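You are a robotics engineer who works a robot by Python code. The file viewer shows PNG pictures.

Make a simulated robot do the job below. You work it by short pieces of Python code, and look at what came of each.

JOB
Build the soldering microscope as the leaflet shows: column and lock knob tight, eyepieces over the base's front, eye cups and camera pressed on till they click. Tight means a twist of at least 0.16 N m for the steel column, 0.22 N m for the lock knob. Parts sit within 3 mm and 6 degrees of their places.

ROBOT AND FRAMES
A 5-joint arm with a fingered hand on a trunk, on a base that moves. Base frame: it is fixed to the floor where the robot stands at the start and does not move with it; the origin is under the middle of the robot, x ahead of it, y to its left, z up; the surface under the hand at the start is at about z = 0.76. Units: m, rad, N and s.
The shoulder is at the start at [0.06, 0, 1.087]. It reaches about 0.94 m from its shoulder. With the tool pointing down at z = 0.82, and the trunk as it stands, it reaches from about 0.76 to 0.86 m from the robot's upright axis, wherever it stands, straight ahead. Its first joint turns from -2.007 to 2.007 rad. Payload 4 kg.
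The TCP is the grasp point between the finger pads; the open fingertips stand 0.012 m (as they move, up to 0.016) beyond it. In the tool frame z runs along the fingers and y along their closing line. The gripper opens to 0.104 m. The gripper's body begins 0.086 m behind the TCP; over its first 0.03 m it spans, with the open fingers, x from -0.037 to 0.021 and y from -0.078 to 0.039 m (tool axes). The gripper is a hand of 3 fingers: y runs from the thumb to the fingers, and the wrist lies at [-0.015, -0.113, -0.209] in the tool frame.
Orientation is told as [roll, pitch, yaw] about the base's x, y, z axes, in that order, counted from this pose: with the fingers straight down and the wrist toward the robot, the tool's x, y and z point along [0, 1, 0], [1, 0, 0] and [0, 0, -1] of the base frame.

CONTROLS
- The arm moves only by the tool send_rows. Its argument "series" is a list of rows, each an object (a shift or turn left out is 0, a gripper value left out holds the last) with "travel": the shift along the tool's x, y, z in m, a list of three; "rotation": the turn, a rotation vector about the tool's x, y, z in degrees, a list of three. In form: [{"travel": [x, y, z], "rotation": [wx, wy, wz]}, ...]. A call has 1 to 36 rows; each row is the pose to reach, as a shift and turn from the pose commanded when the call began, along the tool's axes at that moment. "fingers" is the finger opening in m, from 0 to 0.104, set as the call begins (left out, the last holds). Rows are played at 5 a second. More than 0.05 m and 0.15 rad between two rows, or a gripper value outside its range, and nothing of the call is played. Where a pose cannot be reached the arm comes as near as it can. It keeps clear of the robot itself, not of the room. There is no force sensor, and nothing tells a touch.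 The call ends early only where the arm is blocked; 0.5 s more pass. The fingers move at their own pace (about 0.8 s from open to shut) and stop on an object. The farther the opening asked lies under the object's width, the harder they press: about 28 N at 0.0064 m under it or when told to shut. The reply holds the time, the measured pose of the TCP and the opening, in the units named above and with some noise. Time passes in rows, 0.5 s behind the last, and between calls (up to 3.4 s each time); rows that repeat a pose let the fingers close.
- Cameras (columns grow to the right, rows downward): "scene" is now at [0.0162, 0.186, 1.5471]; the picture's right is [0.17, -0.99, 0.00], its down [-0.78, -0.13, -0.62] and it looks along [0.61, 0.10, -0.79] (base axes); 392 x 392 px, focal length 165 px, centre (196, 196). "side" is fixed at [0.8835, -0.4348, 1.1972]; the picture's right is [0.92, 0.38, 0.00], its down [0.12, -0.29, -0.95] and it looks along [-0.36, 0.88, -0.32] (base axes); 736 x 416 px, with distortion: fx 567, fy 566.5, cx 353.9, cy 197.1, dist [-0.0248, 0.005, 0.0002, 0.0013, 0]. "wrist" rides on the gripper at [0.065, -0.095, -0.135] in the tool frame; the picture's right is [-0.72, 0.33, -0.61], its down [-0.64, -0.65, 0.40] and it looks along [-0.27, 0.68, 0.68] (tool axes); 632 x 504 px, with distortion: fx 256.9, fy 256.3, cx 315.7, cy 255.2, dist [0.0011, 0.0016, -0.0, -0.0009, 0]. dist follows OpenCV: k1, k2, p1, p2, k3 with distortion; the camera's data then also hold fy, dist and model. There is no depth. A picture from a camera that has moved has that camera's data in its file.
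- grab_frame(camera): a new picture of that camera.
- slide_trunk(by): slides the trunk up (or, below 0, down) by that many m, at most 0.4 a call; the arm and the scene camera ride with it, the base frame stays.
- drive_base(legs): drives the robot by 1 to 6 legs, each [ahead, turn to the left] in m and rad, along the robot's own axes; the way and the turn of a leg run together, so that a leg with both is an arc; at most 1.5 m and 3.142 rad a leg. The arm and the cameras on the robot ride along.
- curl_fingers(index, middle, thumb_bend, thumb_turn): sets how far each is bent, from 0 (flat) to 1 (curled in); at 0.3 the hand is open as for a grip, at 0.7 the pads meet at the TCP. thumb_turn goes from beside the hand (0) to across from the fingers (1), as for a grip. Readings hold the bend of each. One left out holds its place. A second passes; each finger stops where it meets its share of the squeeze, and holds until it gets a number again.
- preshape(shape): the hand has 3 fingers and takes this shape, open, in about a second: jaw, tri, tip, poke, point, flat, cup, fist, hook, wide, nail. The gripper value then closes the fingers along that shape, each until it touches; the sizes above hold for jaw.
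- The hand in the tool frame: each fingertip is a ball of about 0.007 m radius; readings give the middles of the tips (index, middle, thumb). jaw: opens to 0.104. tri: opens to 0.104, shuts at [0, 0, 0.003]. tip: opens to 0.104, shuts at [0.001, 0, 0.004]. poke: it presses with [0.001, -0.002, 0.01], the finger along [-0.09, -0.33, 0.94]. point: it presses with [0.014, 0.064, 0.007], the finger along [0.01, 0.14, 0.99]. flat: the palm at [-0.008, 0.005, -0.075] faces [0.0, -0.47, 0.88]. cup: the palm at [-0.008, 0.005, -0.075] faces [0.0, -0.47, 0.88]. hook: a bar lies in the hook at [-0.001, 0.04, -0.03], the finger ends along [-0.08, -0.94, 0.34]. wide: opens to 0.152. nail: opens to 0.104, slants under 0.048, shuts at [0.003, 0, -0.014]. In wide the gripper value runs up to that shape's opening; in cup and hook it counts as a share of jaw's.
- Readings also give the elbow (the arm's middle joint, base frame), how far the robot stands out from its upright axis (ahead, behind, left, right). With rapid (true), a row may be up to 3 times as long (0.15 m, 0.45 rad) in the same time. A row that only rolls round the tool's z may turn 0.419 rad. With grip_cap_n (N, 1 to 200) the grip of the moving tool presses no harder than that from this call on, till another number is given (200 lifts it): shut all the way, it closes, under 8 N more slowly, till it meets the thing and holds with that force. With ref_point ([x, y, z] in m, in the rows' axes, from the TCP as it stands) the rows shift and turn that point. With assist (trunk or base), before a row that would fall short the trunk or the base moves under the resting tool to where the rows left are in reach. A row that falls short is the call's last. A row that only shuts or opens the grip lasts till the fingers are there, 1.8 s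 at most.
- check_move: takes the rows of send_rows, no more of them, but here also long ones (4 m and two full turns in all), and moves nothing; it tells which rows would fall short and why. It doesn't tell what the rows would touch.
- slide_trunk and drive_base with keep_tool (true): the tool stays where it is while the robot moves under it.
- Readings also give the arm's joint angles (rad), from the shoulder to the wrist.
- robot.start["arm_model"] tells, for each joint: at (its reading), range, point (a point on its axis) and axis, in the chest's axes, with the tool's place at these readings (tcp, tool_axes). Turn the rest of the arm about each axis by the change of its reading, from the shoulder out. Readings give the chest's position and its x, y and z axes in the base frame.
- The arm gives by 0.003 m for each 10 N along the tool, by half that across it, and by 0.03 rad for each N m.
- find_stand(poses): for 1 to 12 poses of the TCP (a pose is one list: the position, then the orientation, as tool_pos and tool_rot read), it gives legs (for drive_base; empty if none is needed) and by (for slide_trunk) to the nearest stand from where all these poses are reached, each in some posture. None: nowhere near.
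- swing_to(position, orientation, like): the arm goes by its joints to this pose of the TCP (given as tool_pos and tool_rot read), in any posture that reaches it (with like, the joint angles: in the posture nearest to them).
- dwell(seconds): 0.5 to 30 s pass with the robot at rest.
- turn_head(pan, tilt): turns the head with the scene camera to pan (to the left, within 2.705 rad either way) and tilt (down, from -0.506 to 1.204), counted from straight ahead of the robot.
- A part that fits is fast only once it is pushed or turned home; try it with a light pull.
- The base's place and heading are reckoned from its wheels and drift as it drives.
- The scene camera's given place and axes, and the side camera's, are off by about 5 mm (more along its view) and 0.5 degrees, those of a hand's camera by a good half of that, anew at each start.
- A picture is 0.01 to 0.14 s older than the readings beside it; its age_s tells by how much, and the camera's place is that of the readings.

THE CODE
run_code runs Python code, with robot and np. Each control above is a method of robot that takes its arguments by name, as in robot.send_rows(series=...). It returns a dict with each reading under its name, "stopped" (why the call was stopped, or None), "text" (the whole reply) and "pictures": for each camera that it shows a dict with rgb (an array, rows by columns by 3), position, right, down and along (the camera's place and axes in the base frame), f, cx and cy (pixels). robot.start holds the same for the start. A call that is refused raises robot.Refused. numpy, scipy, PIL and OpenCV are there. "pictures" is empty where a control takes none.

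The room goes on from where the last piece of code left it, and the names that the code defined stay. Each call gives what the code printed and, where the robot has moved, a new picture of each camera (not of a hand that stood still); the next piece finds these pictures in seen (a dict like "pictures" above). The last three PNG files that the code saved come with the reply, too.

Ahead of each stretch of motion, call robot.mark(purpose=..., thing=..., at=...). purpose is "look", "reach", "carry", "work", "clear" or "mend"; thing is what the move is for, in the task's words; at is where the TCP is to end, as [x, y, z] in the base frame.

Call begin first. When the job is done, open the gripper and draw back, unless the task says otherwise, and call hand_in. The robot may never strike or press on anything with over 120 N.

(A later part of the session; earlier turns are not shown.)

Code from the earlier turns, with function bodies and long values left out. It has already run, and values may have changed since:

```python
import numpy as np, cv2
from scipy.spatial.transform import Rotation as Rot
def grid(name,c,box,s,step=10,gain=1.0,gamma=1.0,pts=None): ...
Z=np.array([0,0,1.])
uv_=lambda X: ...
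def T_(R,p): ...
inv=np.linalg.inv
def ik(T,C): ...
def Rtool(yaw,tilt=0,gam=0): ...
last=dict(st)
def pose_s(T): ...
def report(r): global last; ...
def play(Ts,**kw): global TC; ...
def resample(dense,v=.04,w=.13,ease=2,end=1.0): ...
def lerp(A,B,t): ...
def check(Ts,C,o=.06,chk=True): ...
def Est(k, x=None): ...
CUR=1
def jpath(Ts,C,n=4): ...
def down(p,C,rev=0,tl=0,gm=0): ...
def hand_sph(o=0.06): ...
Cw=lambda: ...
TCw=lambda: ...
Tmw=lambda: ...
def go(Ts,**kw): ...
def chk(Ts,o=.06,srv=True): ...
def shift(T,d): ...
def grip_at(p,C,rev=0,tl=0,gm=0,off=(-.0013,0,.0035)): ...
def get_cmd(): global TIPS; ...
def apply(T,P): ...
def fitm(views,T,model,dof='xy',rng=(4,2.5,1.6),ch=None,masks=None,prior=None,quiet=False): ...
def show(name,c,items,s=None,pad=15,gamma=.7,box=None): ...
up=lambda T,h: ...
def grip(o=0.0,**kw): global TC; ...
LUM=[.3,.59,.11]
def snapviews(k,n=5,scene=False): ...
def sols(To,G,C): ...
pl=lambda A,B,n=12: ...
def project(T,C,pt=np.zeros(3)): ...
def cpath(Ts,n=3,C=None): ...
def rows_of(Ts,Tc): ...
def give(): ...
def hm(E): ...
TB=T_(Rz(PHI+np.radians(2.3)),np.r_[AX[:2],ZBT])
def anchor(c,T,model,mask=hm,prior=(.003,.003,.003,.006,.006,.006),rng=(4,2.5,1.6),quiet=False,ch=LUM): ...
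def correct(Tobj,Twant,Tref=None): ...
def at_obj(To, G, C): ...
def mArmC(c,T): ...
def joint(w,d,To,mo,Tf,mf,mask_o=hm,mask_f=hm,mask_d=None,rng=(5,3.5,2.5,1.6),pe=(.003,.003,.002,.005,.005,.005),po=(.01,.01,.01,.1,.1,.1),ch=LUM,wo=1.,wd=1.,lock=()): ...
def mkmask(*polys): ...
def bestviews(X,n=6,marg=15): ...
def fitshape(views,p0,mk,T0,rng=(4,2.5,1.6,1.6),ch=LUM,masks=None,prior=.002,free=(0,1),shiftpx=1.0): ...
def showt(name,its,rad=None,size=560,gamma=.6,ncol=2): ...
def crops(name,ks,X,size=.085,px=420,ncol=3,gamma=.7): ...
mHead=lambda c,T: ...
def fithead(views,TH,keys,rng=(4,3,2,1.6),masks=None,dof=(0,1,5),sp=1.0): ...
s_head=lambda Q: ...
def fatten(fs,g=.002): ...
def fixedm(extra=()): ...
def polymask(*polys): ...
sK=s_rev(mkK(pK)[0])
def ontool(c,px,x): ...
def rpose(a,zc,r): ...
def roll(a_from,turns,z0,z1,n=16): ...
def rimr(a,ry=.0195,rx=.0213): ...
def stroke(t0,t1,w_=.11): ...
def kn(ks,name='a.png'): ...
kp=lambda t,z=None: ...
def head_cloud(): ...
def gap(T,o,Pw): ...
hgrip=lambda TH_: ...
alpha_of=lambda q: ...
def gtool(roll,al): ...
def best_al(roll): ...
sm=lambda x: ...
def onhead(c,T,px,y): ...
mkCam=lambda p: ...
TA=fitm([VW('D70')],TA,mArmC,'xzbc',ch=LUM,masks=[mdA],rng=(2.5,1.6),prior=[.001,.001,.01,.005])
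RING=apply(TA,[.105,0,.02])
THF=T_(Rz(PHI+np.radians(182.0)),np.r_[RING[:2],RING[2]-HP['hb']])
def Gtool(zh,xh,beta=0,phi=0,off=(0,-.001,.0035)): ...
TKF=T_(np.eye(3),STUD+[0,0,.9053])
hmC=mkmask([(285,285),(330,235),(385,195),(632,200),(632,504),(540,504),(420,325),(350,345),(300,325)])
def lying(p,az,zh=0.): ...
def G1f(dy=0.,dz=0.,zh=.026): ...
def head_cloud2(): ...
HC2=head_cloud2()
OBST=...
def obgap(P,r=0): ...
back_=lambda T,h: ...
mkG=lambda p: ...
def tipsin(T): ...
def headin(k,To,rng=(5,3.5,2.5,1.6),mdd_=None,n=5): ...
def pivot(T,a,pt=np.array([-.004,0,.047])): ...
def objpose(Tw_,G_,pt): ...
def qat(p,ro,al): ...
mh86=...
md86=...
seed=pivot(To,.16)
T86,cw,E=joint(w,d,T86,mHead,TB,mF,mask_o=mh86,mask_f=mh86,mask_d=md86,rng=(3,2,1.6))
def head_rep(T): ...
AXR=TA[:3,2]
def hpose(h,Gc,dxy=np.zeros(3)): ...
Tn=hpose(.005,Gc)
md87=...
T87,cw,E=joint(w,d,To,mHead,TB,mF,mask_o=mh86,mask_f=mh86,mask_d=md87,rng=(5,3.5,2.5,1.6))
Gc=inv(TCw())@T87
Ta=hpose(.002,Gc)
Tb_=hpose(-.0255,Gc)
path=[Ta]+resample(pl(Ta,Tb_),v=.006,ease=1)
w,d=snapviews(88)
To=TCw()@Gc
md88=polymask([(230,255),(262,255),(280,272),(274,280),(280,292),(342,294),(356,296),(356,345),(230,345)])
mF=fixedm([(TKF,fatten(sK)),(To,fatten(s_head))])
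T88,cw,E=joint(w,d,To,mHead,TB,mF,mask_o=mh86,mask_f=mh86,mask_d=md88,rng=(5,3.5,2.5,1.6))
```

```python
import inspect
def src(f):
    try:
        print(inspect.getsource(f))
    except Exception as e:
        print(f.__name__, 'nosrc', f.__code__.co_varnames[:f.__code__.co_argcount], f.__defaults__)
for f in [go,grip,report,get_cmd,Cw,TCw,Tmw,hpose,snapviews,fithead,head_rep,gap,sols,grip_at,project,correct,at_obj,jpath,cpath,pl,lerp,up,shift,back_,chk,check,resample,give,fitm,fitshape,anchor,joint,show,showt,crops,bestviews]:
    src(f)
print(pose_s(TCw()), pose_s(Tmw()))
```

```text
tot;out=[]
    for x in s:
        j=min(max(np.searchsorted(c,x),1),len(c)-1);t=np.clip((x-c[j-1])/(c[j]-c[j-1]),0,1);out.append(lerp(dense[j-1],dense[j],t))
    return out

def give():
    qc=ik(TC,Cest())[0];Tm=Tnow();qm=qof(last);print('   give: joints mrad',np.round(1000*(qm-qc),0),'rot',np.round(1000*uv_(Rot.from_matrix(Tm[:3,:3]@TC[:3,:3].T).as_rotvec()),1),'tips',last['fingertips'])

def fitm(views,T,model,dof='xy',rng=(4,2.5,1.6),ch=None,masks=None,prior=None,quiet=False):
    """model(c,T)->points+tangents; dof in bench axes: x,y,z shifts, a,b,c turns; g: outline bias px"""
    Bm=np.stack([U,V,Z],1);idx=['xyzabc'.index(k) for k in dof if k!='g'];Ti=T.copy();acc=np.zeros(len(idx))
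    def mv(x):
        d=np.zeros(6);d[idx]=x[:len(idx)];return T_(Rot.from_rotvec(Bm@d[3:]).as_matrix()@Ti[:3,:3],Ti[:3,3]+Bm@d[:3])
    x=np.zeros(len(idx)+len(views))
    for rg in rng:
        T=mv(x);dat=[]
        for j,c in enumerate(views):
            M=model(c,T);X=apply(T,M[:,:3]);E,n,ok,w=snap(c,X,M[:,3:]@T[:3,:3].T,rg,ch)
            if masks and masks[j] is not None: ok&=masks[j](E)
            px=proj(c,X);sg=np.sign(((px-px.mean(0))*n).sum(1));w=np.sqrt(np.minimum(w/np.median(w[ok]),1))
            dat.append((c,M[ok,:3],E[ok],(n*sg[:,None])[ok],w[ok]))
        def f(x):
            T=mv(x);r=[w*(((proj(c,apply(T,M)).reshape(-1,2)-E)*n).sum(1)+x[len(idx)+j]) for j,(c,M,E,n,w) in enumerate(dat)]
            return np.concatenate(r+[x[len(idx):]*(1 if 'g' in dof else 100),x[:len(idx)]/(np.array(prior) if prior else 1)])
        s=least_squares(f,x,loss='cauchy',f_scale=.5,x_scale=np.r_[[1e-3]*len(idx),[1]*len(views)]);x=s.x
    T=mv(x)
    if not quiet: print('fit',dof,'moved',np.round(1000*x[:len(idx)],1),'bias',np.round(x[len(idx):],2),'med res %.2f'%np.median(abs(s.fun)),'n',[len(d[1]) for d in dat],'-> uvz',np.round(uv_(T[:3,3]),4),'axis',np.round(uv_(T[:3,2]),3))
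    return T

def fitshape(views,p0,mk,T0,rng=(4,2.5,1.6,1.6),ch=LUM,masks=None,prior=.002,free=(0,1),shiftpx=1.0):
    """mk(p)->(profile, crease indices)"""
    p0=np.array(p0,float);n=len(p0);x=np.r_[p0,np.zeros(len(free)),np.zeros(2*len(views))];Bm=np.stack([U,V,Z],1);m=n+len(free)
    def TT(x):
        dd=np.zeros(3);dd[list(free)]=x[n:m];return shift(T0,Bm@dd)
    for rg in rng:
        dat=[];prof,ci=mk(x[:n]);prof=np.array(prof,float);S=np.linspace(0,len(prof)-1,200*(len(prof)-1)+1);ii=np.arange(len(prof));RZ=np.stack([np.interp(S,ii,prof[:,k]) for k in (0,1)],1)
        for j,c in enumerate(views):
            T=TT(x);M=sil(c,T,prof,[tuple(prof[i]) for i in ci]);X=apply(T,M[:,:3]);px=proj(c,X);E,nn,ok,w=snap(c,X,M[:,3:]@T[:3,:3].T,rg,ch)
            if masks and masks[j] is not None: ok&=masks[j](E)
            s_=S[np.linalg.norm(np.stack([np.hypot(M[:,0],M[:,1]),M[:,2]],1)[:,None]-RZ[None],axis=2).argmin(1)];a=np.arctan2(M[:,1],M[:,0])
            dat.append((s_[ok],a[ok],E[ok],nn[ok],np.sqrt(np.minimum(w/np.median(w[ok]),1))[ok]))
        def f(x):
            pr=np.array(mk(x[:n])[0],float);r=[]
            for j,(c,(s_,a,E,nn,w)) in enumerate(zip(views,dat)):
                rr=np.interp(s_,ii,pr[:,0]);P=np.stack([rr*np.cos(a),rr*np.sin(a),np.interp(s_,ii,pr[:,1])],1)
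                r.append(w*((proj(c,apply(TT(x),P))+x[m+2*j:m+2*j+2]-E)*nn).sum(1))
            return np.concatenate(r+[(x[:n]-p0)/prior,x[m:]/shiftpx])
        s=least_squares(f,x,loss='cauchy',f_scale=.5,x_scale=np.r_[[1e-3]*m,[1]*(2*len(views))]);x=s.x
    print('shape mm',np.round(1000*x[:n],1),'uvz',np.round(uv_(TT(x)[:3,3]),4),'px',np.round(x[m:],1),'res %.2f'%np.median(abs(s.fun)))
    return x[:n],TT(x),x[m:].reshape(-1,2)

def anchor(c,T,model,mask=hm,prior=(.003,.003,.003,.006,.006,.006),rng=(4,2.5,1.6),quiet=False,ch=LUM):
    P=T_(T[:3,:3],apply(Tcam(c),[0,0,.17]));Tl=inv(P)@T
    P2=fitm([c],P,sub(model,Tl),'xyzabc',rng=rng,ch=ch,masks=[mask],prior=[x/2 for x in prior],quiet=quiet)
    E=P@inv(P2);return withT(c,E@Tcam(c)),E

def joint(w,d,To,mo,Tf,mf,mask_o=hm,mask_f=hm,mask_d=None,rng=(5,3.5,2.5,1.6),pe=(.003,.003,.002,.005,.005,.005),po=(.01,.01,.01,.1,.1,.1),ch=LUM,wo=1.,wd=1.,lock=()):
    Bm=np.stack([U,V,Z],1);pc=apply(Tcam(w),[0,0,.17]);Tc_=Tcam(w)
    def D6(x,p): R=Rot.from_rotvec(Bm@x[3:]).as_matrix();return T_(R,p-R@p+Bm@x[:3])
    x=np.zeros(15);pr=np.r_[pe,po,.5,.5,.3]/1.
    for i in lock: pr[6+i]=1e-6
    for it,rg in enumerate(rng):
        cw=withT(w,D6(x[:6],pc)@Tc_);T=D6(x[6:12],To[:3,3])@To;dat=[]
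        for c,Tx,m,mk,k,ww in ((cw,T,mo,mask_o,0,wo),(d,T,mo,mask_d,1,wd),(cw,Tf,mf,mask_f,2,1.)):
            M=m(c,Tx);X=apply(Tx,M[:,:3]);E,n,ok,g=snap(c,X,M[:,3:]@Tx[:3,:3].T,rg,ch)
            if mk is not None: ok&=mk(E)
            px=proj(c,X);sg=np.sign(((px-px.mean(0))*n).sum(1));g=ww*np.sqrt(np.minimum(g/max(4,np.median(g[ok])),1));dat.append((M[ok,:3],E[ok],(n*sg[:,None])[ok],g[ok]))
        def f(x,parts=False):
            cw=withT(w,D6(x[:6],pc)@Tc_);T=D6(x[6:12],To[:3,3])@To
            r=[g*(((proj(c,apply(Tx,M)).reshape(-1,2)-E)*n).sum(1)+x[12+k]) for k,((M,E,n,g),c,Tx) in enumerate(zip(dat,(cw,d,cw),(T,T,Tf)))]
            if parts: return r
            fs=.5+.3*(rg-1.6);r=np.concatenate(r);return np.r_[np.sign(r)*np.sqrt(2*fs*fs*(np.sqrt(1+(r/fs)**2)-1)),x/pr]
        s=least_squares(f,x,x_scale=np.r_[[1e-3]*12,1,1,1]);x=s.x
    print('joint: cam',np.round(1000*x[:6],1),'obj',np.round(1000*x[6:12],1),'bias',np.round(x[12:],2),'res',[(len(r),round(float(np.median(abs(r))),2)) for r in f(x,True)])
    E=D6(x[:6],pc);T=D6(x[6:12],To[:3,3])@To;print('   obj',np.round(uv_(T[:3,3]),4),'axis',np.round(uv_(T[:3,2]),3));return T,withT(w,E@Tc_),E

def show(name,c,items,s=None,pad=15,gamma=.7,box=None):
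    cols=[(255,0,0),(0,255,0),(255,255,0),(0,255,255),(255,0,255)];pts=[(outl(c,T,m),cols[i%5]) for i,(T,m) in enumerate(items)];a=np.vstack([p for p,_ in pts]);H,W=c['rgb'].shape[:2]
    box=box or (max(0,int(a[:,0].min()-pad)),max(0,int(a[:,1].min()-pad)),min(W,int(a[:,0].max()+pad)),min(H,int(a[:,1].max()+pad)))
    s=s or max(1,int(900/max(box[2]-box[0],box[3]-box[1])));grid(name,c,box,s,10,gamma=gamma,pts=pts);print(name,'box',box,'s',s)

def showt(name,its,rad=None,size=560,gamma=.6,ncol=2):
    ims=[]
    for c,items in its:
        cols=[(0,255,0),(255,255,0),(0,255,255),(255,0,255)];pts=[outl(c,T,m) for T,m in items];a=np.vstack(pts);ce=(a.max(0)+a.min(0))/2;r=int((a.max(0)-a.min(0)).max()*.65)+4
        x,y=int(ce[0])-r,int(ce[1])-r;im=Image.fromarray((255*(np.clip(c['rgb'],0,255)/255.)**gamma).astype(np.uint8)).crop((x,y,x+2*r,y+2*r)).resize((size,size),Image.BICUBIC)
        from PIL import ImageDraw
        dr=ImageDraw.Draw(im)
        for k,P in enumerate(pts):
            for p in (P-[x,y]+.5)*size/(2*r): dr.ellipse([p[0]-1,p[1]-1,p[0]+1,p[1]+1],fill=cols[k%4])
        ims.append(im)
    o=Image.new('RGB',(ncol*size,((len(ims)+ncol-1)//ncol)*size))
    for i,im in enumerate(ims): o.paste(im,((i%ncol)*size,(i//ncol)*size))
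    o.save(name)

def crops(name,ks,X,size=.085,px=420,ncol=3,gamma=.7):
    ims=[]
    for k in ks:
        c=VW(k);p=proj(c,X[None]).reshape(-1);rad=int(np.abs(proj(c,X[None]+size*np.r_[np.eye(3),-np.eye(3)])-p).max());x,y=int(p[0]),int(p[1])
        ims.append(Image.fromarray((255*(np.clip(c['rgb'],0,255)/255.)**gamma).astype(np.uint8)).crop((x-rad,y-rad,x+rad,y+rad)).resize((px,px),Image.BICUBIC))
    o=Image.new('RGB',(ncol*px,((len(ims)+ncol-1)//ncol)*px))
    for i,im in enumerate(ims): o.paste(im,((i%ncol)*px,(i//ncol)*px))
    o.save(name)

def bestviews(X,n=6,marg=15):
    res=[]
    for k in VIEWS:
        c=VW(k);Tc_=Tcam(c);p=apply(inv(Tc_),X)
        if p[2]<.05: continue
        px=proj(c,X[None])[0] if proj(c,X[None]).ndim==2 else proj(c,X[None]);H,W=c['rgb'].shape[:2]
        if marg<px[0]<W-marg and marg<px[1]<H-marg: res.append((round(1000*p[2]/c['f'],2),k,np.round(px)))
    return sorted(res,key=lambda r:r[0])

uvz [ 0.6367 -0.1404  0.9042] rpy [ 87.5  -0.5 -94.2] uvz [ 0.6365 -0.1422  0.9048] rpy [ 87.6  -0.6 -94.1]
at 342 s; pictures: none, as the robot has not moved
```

```python
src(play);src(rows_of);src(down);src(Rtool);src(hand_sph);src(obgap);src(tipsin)
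head_rep(T88);print(last['fingertips'],last['bend'],last['opening'])
r=robot.curl_fingers(index=.7,middle=.35,thumb_bend=.7);report(r);print(r['fingertips']);TC=get_cmd();print(pose_s(TCw()))
w,d=snapviews(89)
```

```text
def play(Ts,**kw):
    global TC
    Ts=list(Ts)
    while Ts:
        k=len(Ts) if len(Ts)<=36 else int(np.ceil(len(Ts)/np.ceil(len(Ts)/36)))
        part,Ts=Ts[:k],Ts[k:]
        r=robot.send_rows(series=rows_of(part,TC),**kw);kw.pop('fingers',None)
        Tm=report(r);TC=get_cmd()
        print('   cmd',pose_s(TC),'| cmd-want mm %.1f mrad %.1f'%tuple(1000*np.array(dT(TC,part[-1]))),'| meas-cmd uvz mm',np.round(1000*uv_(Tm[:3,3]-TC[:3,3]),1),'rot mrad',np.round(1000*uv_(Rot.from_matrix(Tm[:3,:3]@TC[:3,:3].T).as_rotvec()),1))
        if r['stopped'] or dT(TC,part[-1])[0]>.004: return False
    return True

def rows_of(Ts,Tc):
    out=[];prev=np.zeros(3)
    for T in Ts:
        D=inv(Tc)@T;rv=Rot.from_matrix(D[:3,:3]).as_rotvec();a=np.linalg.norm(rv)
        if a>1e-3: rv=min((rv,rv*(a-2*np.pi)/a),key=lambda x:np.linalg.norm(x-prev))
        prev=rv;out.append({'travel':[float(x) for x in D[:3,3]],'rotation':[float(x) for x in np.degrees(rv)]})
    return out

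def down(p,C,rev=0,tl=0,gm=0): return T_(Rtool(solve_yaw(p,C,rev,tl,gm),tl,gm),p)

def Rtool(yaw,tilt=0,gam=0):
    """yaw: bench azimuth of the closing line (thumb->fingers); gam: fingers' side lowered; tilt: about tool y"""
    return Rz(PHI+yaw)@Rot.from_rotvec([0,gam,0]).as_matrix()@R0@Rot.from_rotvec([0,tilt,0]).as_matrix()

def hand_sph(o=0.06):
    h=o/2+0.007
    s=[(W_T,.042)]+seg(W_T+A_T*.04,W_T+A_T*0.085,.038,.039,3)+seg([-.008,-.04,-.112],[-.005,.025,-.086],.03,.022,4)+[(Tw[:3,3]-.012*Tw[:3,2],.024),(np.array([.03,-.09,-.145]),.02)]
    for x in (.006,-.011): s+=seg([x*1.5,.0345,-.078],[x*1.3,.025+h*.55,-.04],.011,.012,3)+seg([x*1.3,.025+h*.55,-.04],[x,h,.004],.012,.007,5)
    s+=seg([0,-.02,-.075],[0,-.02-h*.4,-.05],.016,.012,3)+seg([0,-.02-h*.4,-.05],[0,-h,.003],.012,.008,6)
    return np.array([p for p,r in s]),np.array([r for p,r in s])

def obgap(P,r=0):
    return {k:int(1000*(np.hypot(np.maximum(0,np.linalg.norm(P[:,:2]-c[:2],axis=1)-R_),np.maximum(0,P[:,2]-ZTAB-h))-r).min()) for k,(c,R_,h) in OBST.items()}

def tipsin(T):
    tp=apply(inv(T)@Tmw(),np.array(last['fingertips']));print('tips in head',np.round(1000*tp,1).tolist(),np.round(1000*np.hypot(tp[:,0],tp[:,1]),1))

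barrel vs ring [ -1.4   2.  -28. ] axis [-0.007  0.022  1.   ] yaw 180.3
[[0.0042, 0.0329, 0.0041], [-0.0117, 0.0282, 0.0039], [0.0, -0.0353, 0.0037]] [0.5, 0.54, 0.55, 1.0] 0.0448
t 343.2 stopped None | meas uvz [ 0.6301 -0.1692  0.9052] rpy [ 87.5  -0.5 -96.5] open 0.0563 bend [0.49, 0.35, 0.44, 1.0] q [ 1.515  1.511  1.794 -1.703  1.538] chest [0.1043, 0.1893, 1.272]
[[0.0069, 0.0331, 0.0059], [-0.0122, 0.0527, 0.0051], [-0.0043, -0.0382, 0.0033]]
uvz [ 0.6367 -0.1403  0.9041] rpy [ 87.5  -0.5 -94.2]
at 343 s; pictures: scene, wrist, side
```

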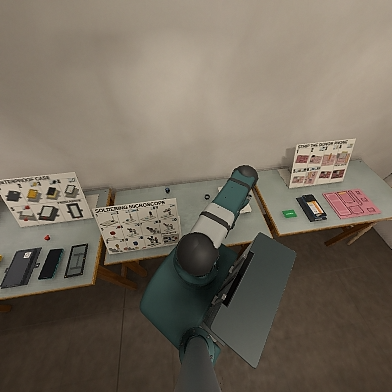

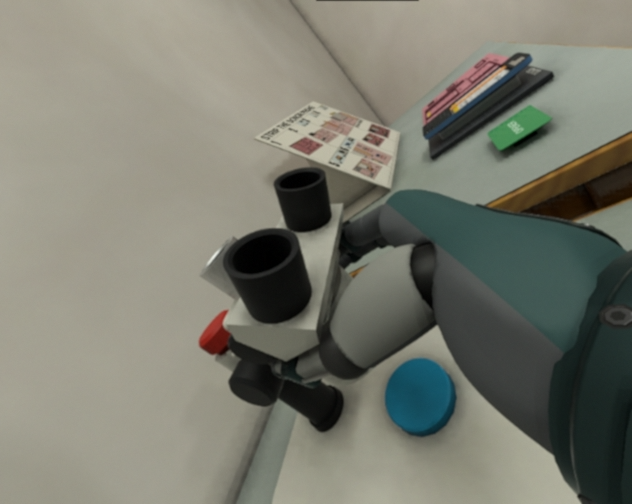

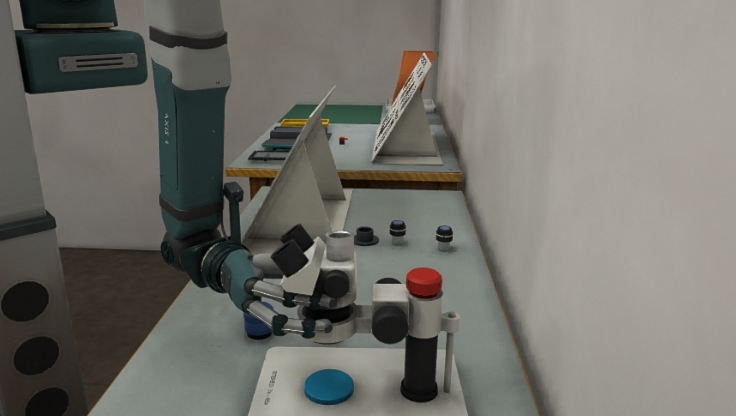

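```python
print(pose_s(Tmw()))
T89,w89,E89=joint(w,d,T88,mHead,TB,mF,mask_o=mh86,mask_f=hmC if False else hm) if False else (None,None,None)
T89=fitm([d],T88,mHead,'xzbc',prior=[.003,.003,.03,.03],ch=LUM);head_rep(T89)
show('a.png',d,[(T89,mHead)],box=(230,205,480,410),s=4)
grid('b.png',d,(230,205,480,410),4,50,gamma=.6)
show('c.png',w,[(T88,mHead)],box=(170,140,470,450),s=3)
```

```text
uvz [ 0.6372 -0.141   0.9052] rpy [ 87.5  -0.5 -94.2]
fit xzbc moved [  2.2  -1.4 -14.1 -30.6] bias [-0.] med res 0.40 n [180] -> uvz [ 0.6337 -0.1393  0.8512] axis [-0.02   0.022  1.   ]
barrel vs ring [  0.8   2.  -29.3] axis [-0.02   0.022  1.   ] yaw 178.6
a.png box (230, 205, 480, 410) s 4
c.png box (170, 140, 470, 450) s 3
at 343 s; pictures: a.png, b.png, c.png
```

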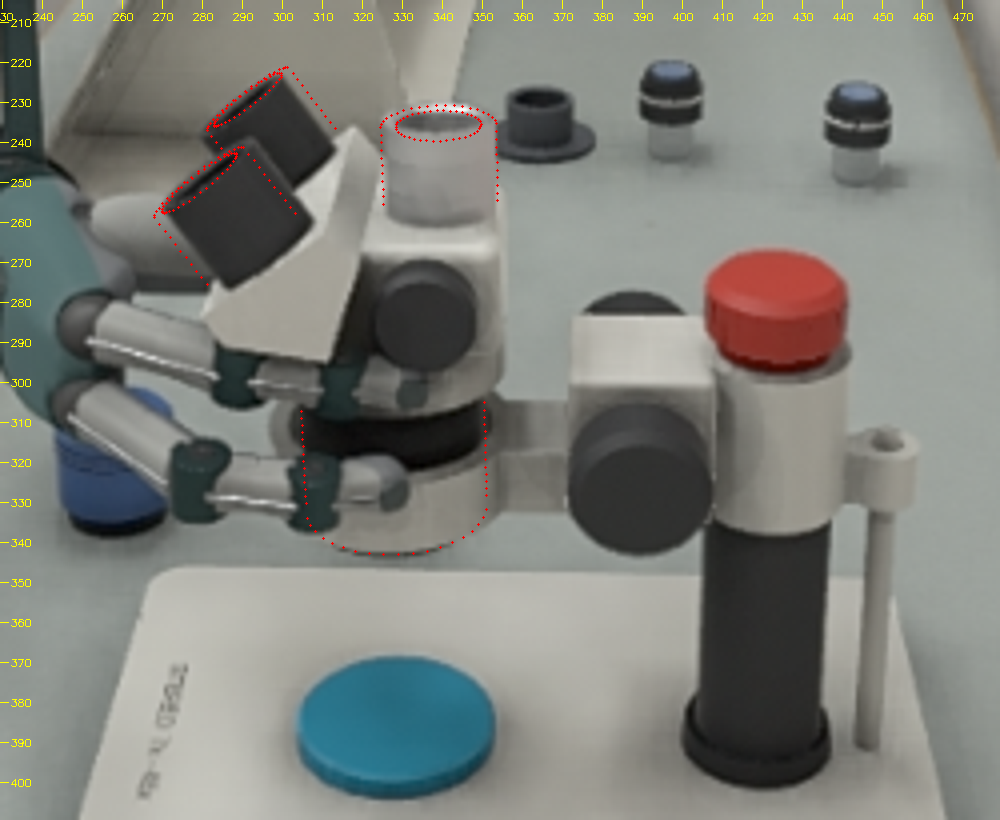

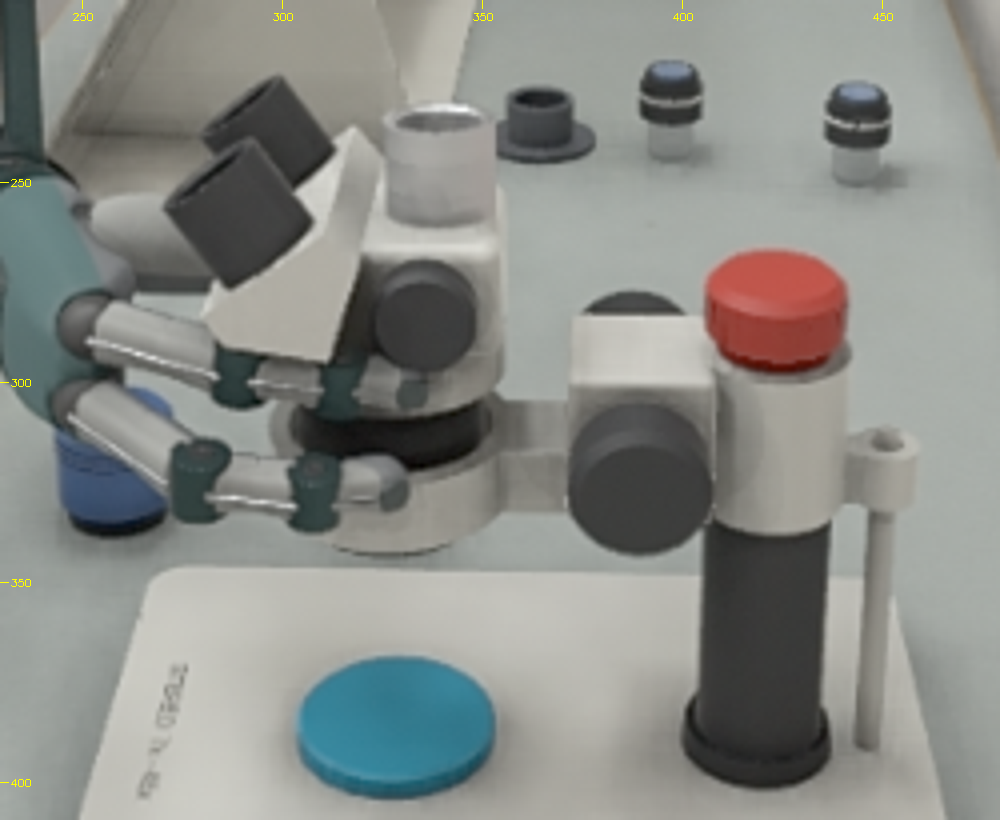

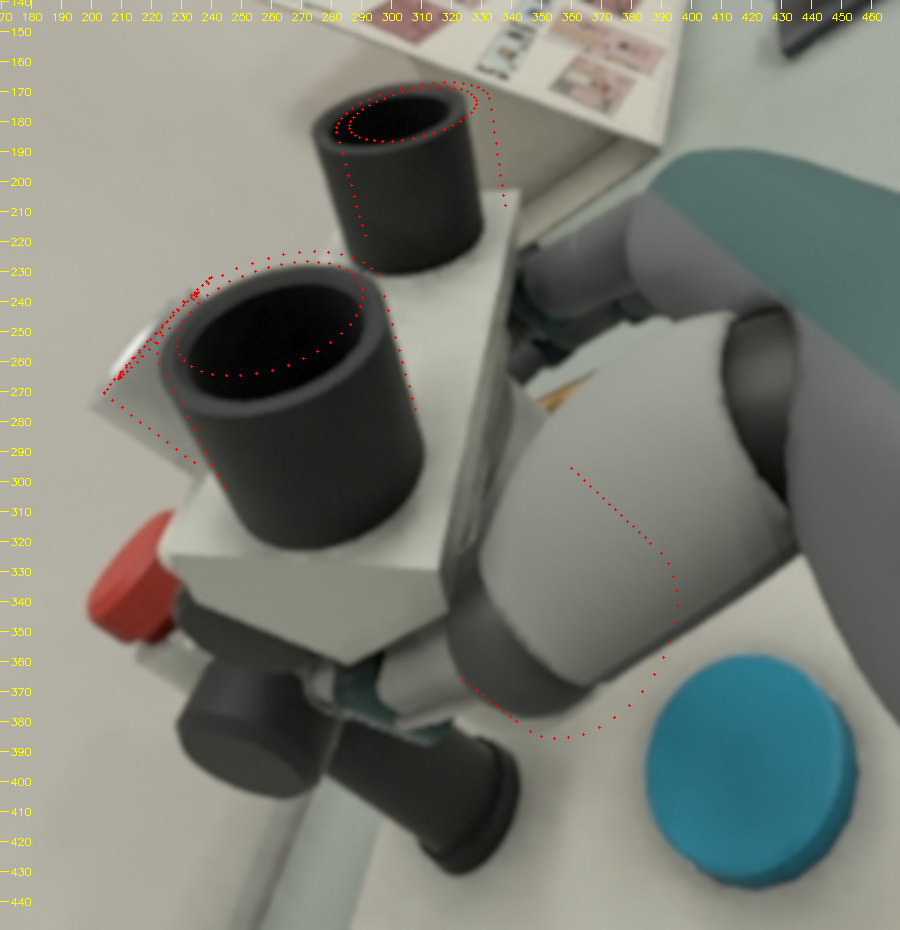

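```python
pp,T89b,sh=fithead([w,d],T88,[],dof=(0,1,2,3,4,5),masks=[mh86,None],sp=2.0);head_rep(T89b)
tipsin(T89b)
tp=apply(Tmw(),np.array(last['fingertips']));print(np.round(1000*np.array([uv_(p-RING) for p in tp]),1))
showt('a.png',[(w,[(shift(T89b,sh[0]),mHead)]),(d,[(shift(T89b,sh[1]),mHead)])])
```

```text
{} uvz [ 0.6302 -0.1395  0.8512] yaw -177.8 res 0.42
[[0.8, -2.1, 2.4], [-0.8, 2.1, -2.4]]
barrel vs ring [ -2.8   1.7 -29.4] axis [0.007 0.075 0.997] yaw 182.2
tips in head [[-8.8, 39.7, 58.2], [-5.2, 57.7, 37.8], [-13.7, -32.1, 51.9]] [40.7 57.9 34.9]
[[  8.  -33.2  31.5]
 [  4.9 -52.8  12.6]
 [ 10.1  38.1  19.8]]
at 343 s; pictures: a.png
```

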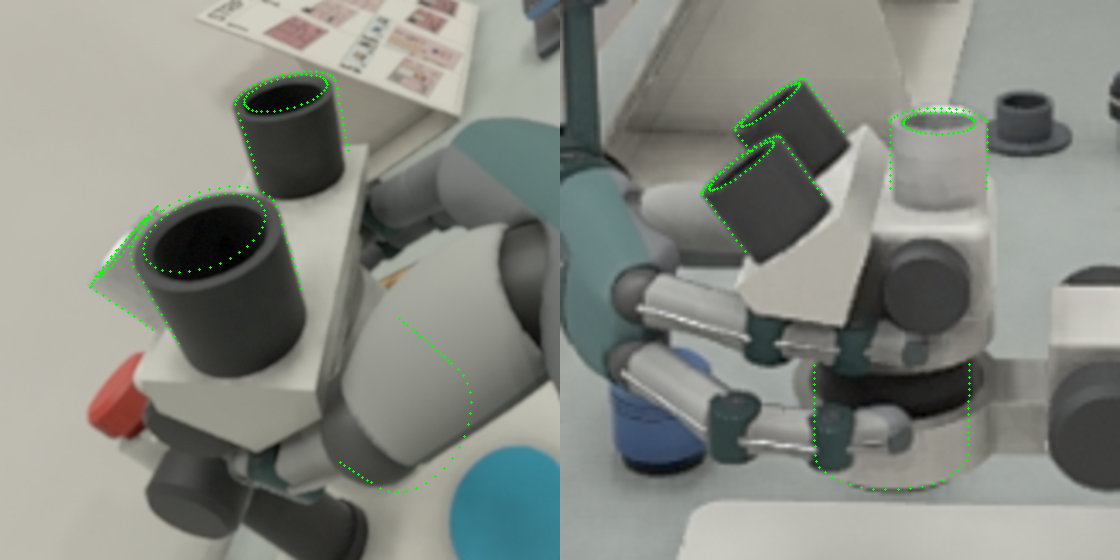

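```python
T0_=TCw();Te=project(up(T0_,-.011),Cw())
robot.mark(purpose='carry',thing='head',at=[float(x) for x in (inv(Est(CUR))@Te)[:3,3]])
go(resample(pl(T0_,Te),v=.005,ease=1))
w,d=snapviews(90)
pp,T90,sh=fithead([w,d],up(T89,-.011),[],dof=(0,1,2,3,4,5),masks=[mh86,None],sp=2.0);head_rep(T90)
showt('a.png',[(w,[(shift(T90,sh[0]),mHead)]),(d,[(shift(T90,sh[1]),mHead)])]);print(last['fingertips'])
```

```text
t 344.2 stopped None | meas uvz [ 0.6293 -0.1692  0.8937] rpy [ 87.6  -0.5 -96.6] open 0.0563 bend [0.48, 0.35, 0.44, 1.0] q [ 1.515  1.543  1.763 -1.705  1.539] chest [0.1042, 0.1892, 1.272]
   cmd uvz [ 0.6297 -0.1685  0.8932] rpy [ 87.5  -0.5 -96.5] | cmd-want mm 0.1 mrad 0.2 | meas-cmd uvz mm [-0.4 -0.7  0.5] rot mrad [-0.9 -1.9 -0.9]
   world uvz [ 0.6363 -0.1411  0.8937] rpy [ 87.6  -0.5 -94.2]
{} uvz [ 0.6315 -0.1409  0.8411] yaw -179.4 res 0.38
[[-0.2, -0.8, -0.0], [0.2, 0.8, 0.0]]
barrel vs ring [ -1.4   0.3 -39.5] axis [-0.014  0.066  0.998] yaw 180.6
[[0.0069, 0.0331, 0.0059], [-0.0122, 0.0527, 0.0051], [-0.0034, -0.0373, 0.0039]]
at 344 s; pictures: scene, wrist, side, a.png
```

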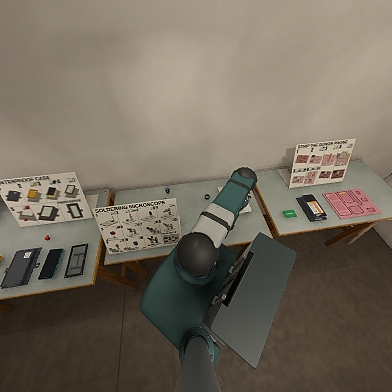

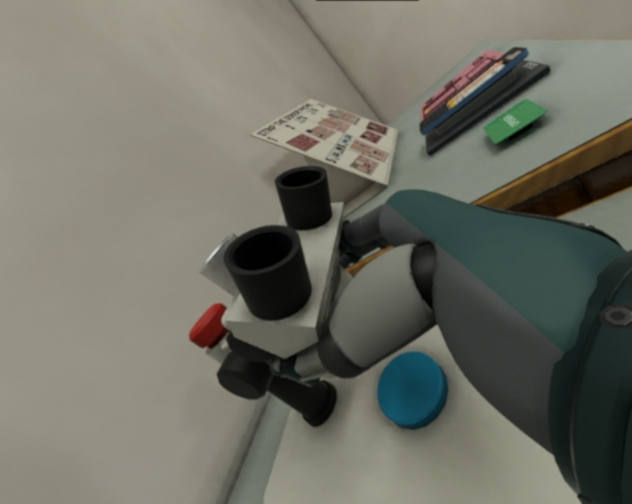

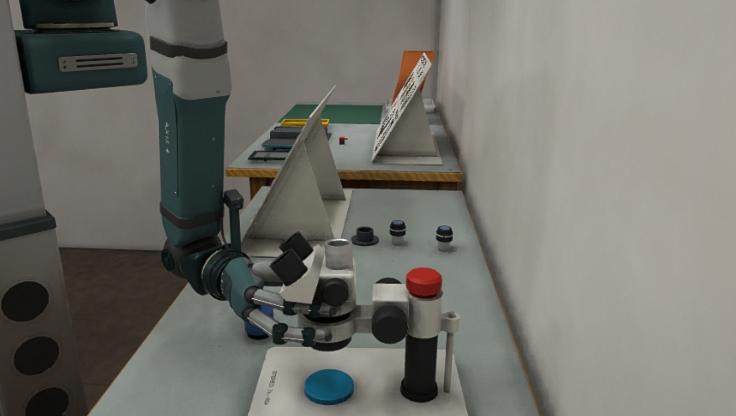

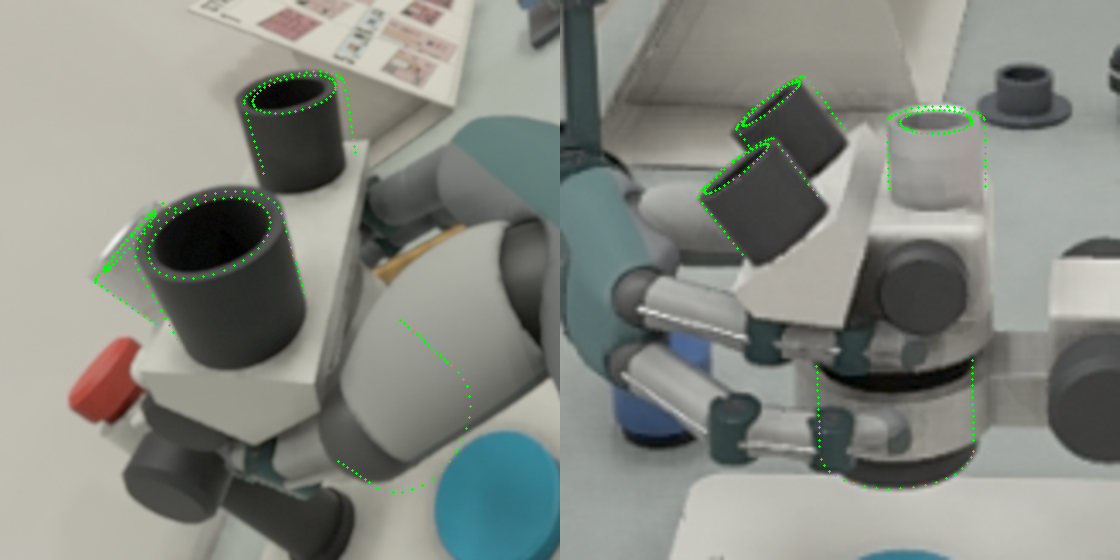

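```python
T0_=TCw();C=Cw()
T1=project(up(T0_,-.0055),C);T2=project(up(back_(T0_,.085),-.004),C)
P=[lerp(T0_,T1,t) for t in (.25,.65,1)]+resample(cpath([T1,T2],1),v=.022,ease=2)
chk(P,.08);print([np.round(ik(T,C)[0],2) for T in (P[0],P[-1])]);print(pose_s(P[-1]))
print(OBST.keys())
for T in P[::2]:
    Ps,r=hand_sph(.08);print(obgap(apply(T,Ps),r))
```

```text
rows 9 leaflet 0.216 wall 0.200 oop 0.0004 limit 0.11 q4min 1.74
every row is in reach
[array([ 1.51,  1.55,  1.76, -1.71,  1.54]), array([ 1.62,  1.58,  1.92, -1.9 ,  1.54])]
uvz [ 0.552  -0.1341  0.8929] rpy [  87.4   -0.6 -100.2]
dict_keys(['cam', 'gold', 'c1', 'c2'])
{'cam': 53, 'gold': 137, 'c1': 115, 'c2': 168}
{'cam': 49, 'gold': 135, 'c1': 113, 'c2': 165}
{'cam': 54, 'gold': 131, 'c1': 122, 'c2': 174}
{'cam': 68, 'gold': 127, 'c1': 126, 'c2': 194}
{'cam': 78, 'gold': 128, 'c1': 132, 'c2': 207}
at 344 s; pictures: scene, wrist, side
```

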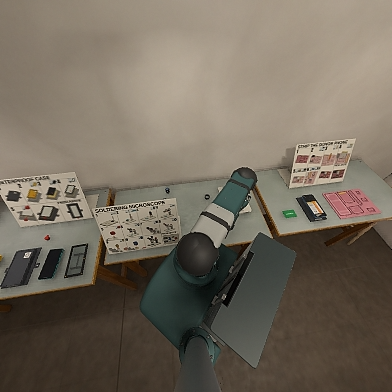

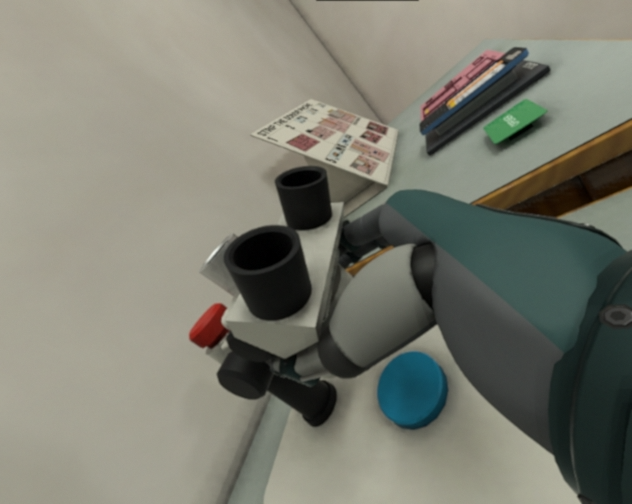

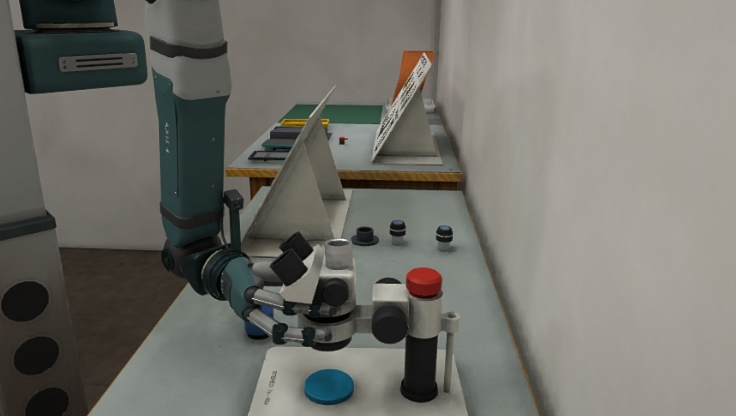

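```python
robot.mark(purpose='clear',thing='head',at=[float(x) for x in (inv(Est(CUR))@T1)[:3,3]])
go([lerp(T0_,T1,t) for t in (.3,.7,1)],fingers=.08);HELD=None
w,d=snapviews(91)
pp,T91,sh=fithead([w,d],THF,[],dof=(0,1,2,3,4,5),masks=[mh86,None],sp=2.0);head_rep(T91);head_rep(THF)
showt('a.png',[(w,[(shift(T91,sh[0]),mHead)]),(d,[(shift(T91,sh[1]),mHead)])]);print(last['fingertips'])
```

```text
t 345.1 stopped None | meas uvz [ 0.6299 -0.1691  0.8875] rpy [ 87.5  -0.4 -96.6] open 0.076 bend [0.46, 0.4, 0.43, 1.0] q [ 1.515  1.562  1.74  -1.7    1.539] chest [0.1041, 0.1894, 1.272]
   cmd uvz [ 0.6294 -0.1685  0.8877] rpy [ 87.5  -0.5 -96.5] | cmd-want mm 0.2 mrad 0.2 | meas-cmd uvz mm [ 0.5 -0.6 -0.2] rot mrad [ 1.9  0.1 -0.8]
   world uvz [ 0.637  -0.141   0.8875] rpy [ 87.5  -0.4 -94.2]
{} uvz [ 0.6328 -0.1408  0.8372] yaw -177.9 res 0.27
[[1.2, -1.2, 1.4], [-1.2, 1.2, -1.4]]
barrel vs ring [ -0.2   0.5 -43.4] axis [-0.001  0.03   1.   ] yaw 182.1
barrel vs ring [  0.   0. -44.] axis [0. 0. 1.] yaw 182.0
[[0.0076, 0.0356, 0.0052], [-0.0123, 0.046, 0.0052], [-0.0034, -0.0375, 0.0047]]
at 345 s; pictures: scene, wrist, side, a.png
```

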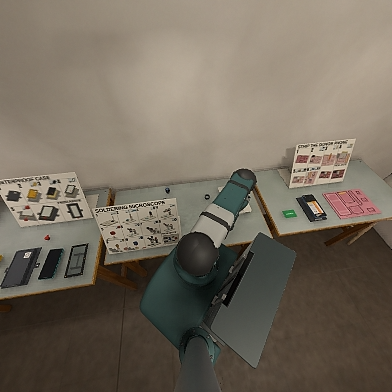

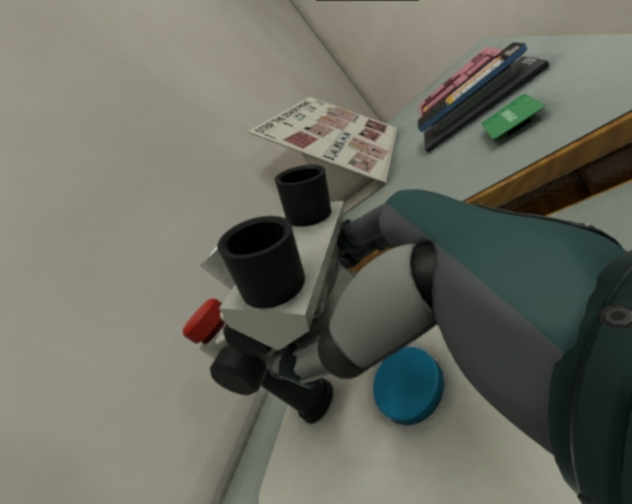

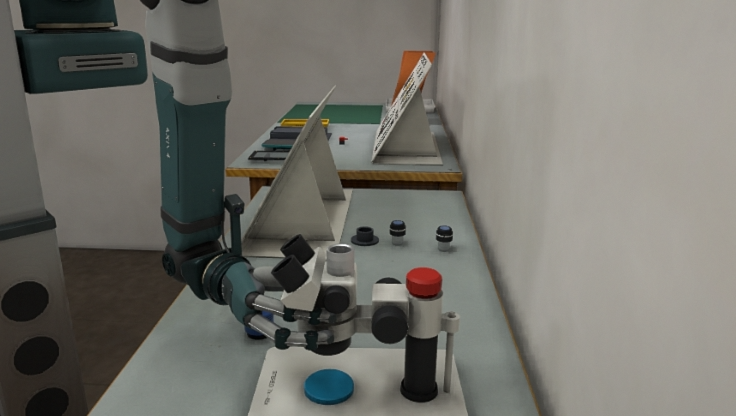

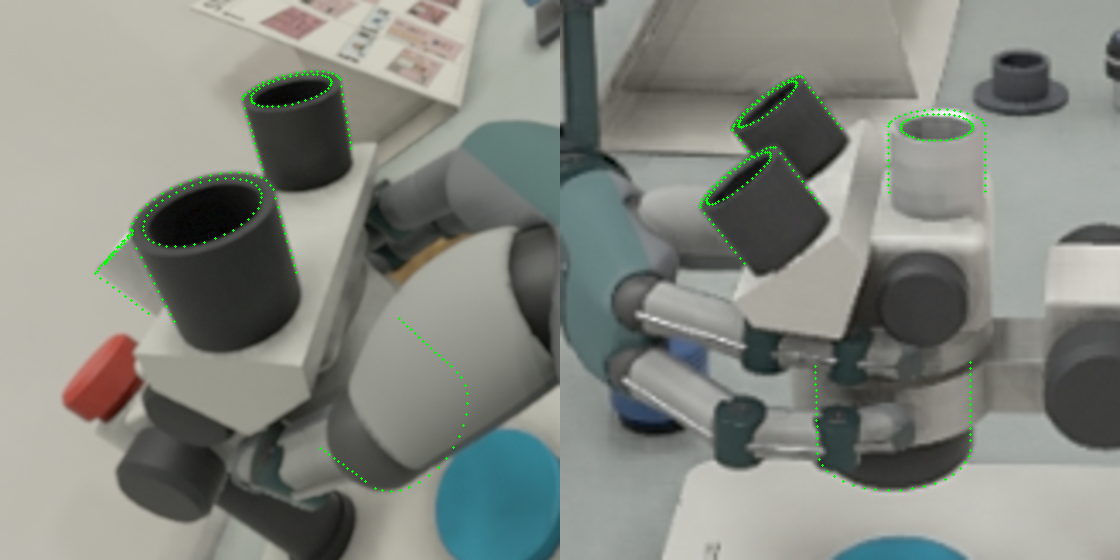

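```python
r=robot.grab_frame(camera='side');print({k:r[k] for k in r if k not in('pictures','text')})
grid('b.png',d,(230,225,400,370),6,50,gamma=.6)
grid('c.png',w,(190,190,440,420),4,50,gamma=.6)
```

```text
{'stopped': None, 'taken': ''}
at 345 s; pictures: b.png, c.png
```

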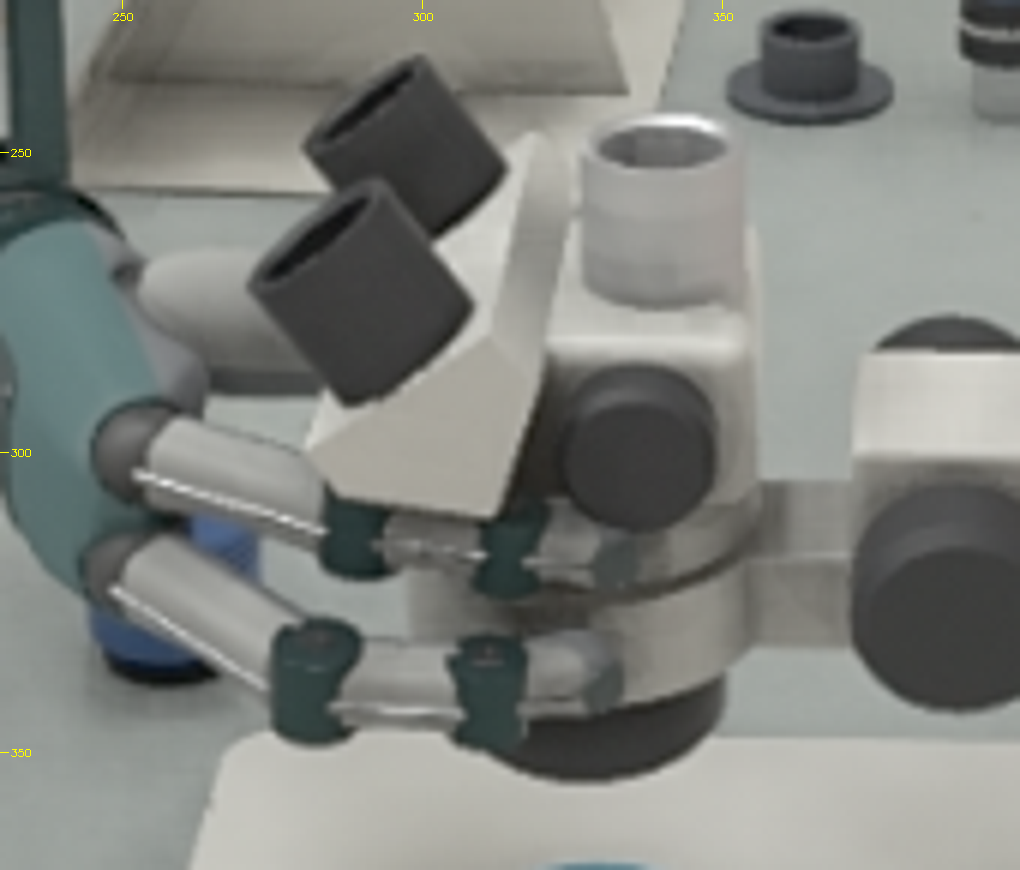

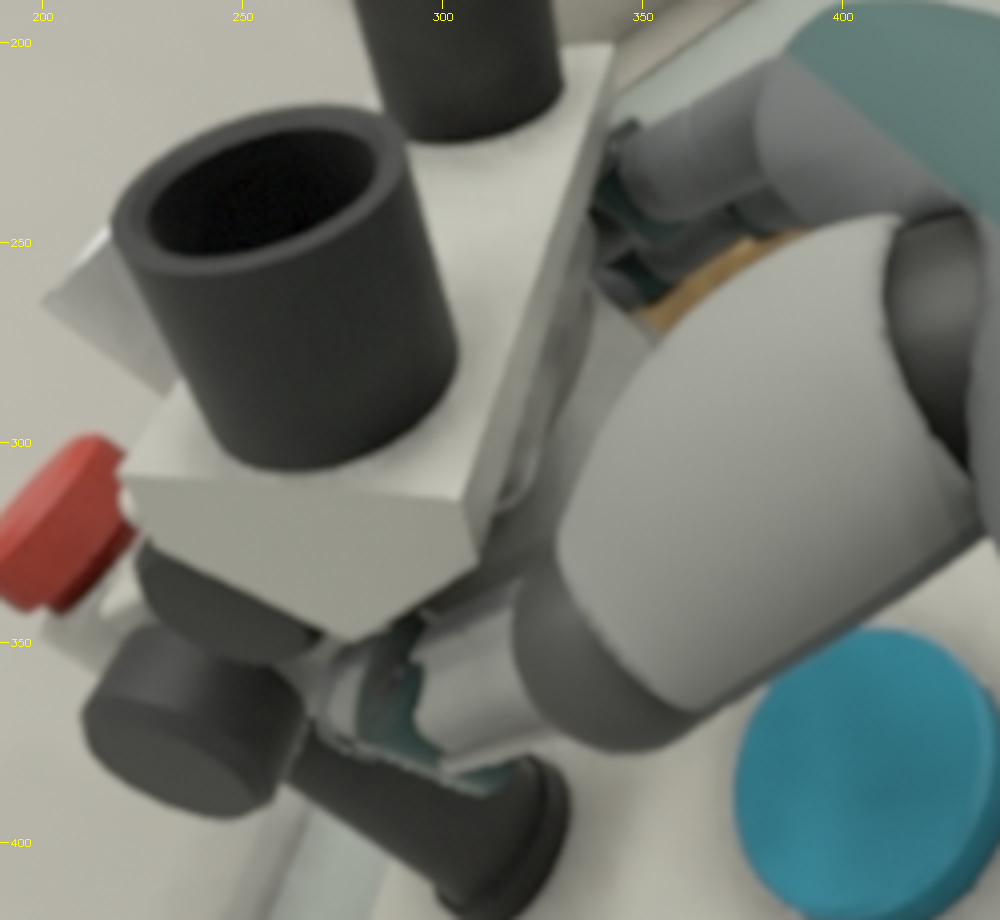

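```python
TC=get_cmd();print(np.round(TIPS,4))
w,d=snapviews(92)
grid('b.png',d,(230,225,400,370),6,50,gamma=.6)
pp,T92,sh=fithead([w,d],THF,[],dof=(0,1,2,3,4,5),masks=[mh86,None],sp=2.0);head_rep(T92)
```

```text
[[ 0.0072  0.036   0.0063]
 [-0.012   0.0459  0.0054]
 [-0.0031 -0.0381  0.0041]]
{} uvz [ 0.6328 -0.1408  0.8372] yaw -177.9 res 0.28
[[1.2, -1.2, 1.4], [-1.2, 1.2, -1.4]]
barrel vs ring [ -0.2   0.4 -43.4] axis [-0.001  0.03   1.   ] yaw 182.1
at 345 s; pictures: scene, wrist, side, b.png
```

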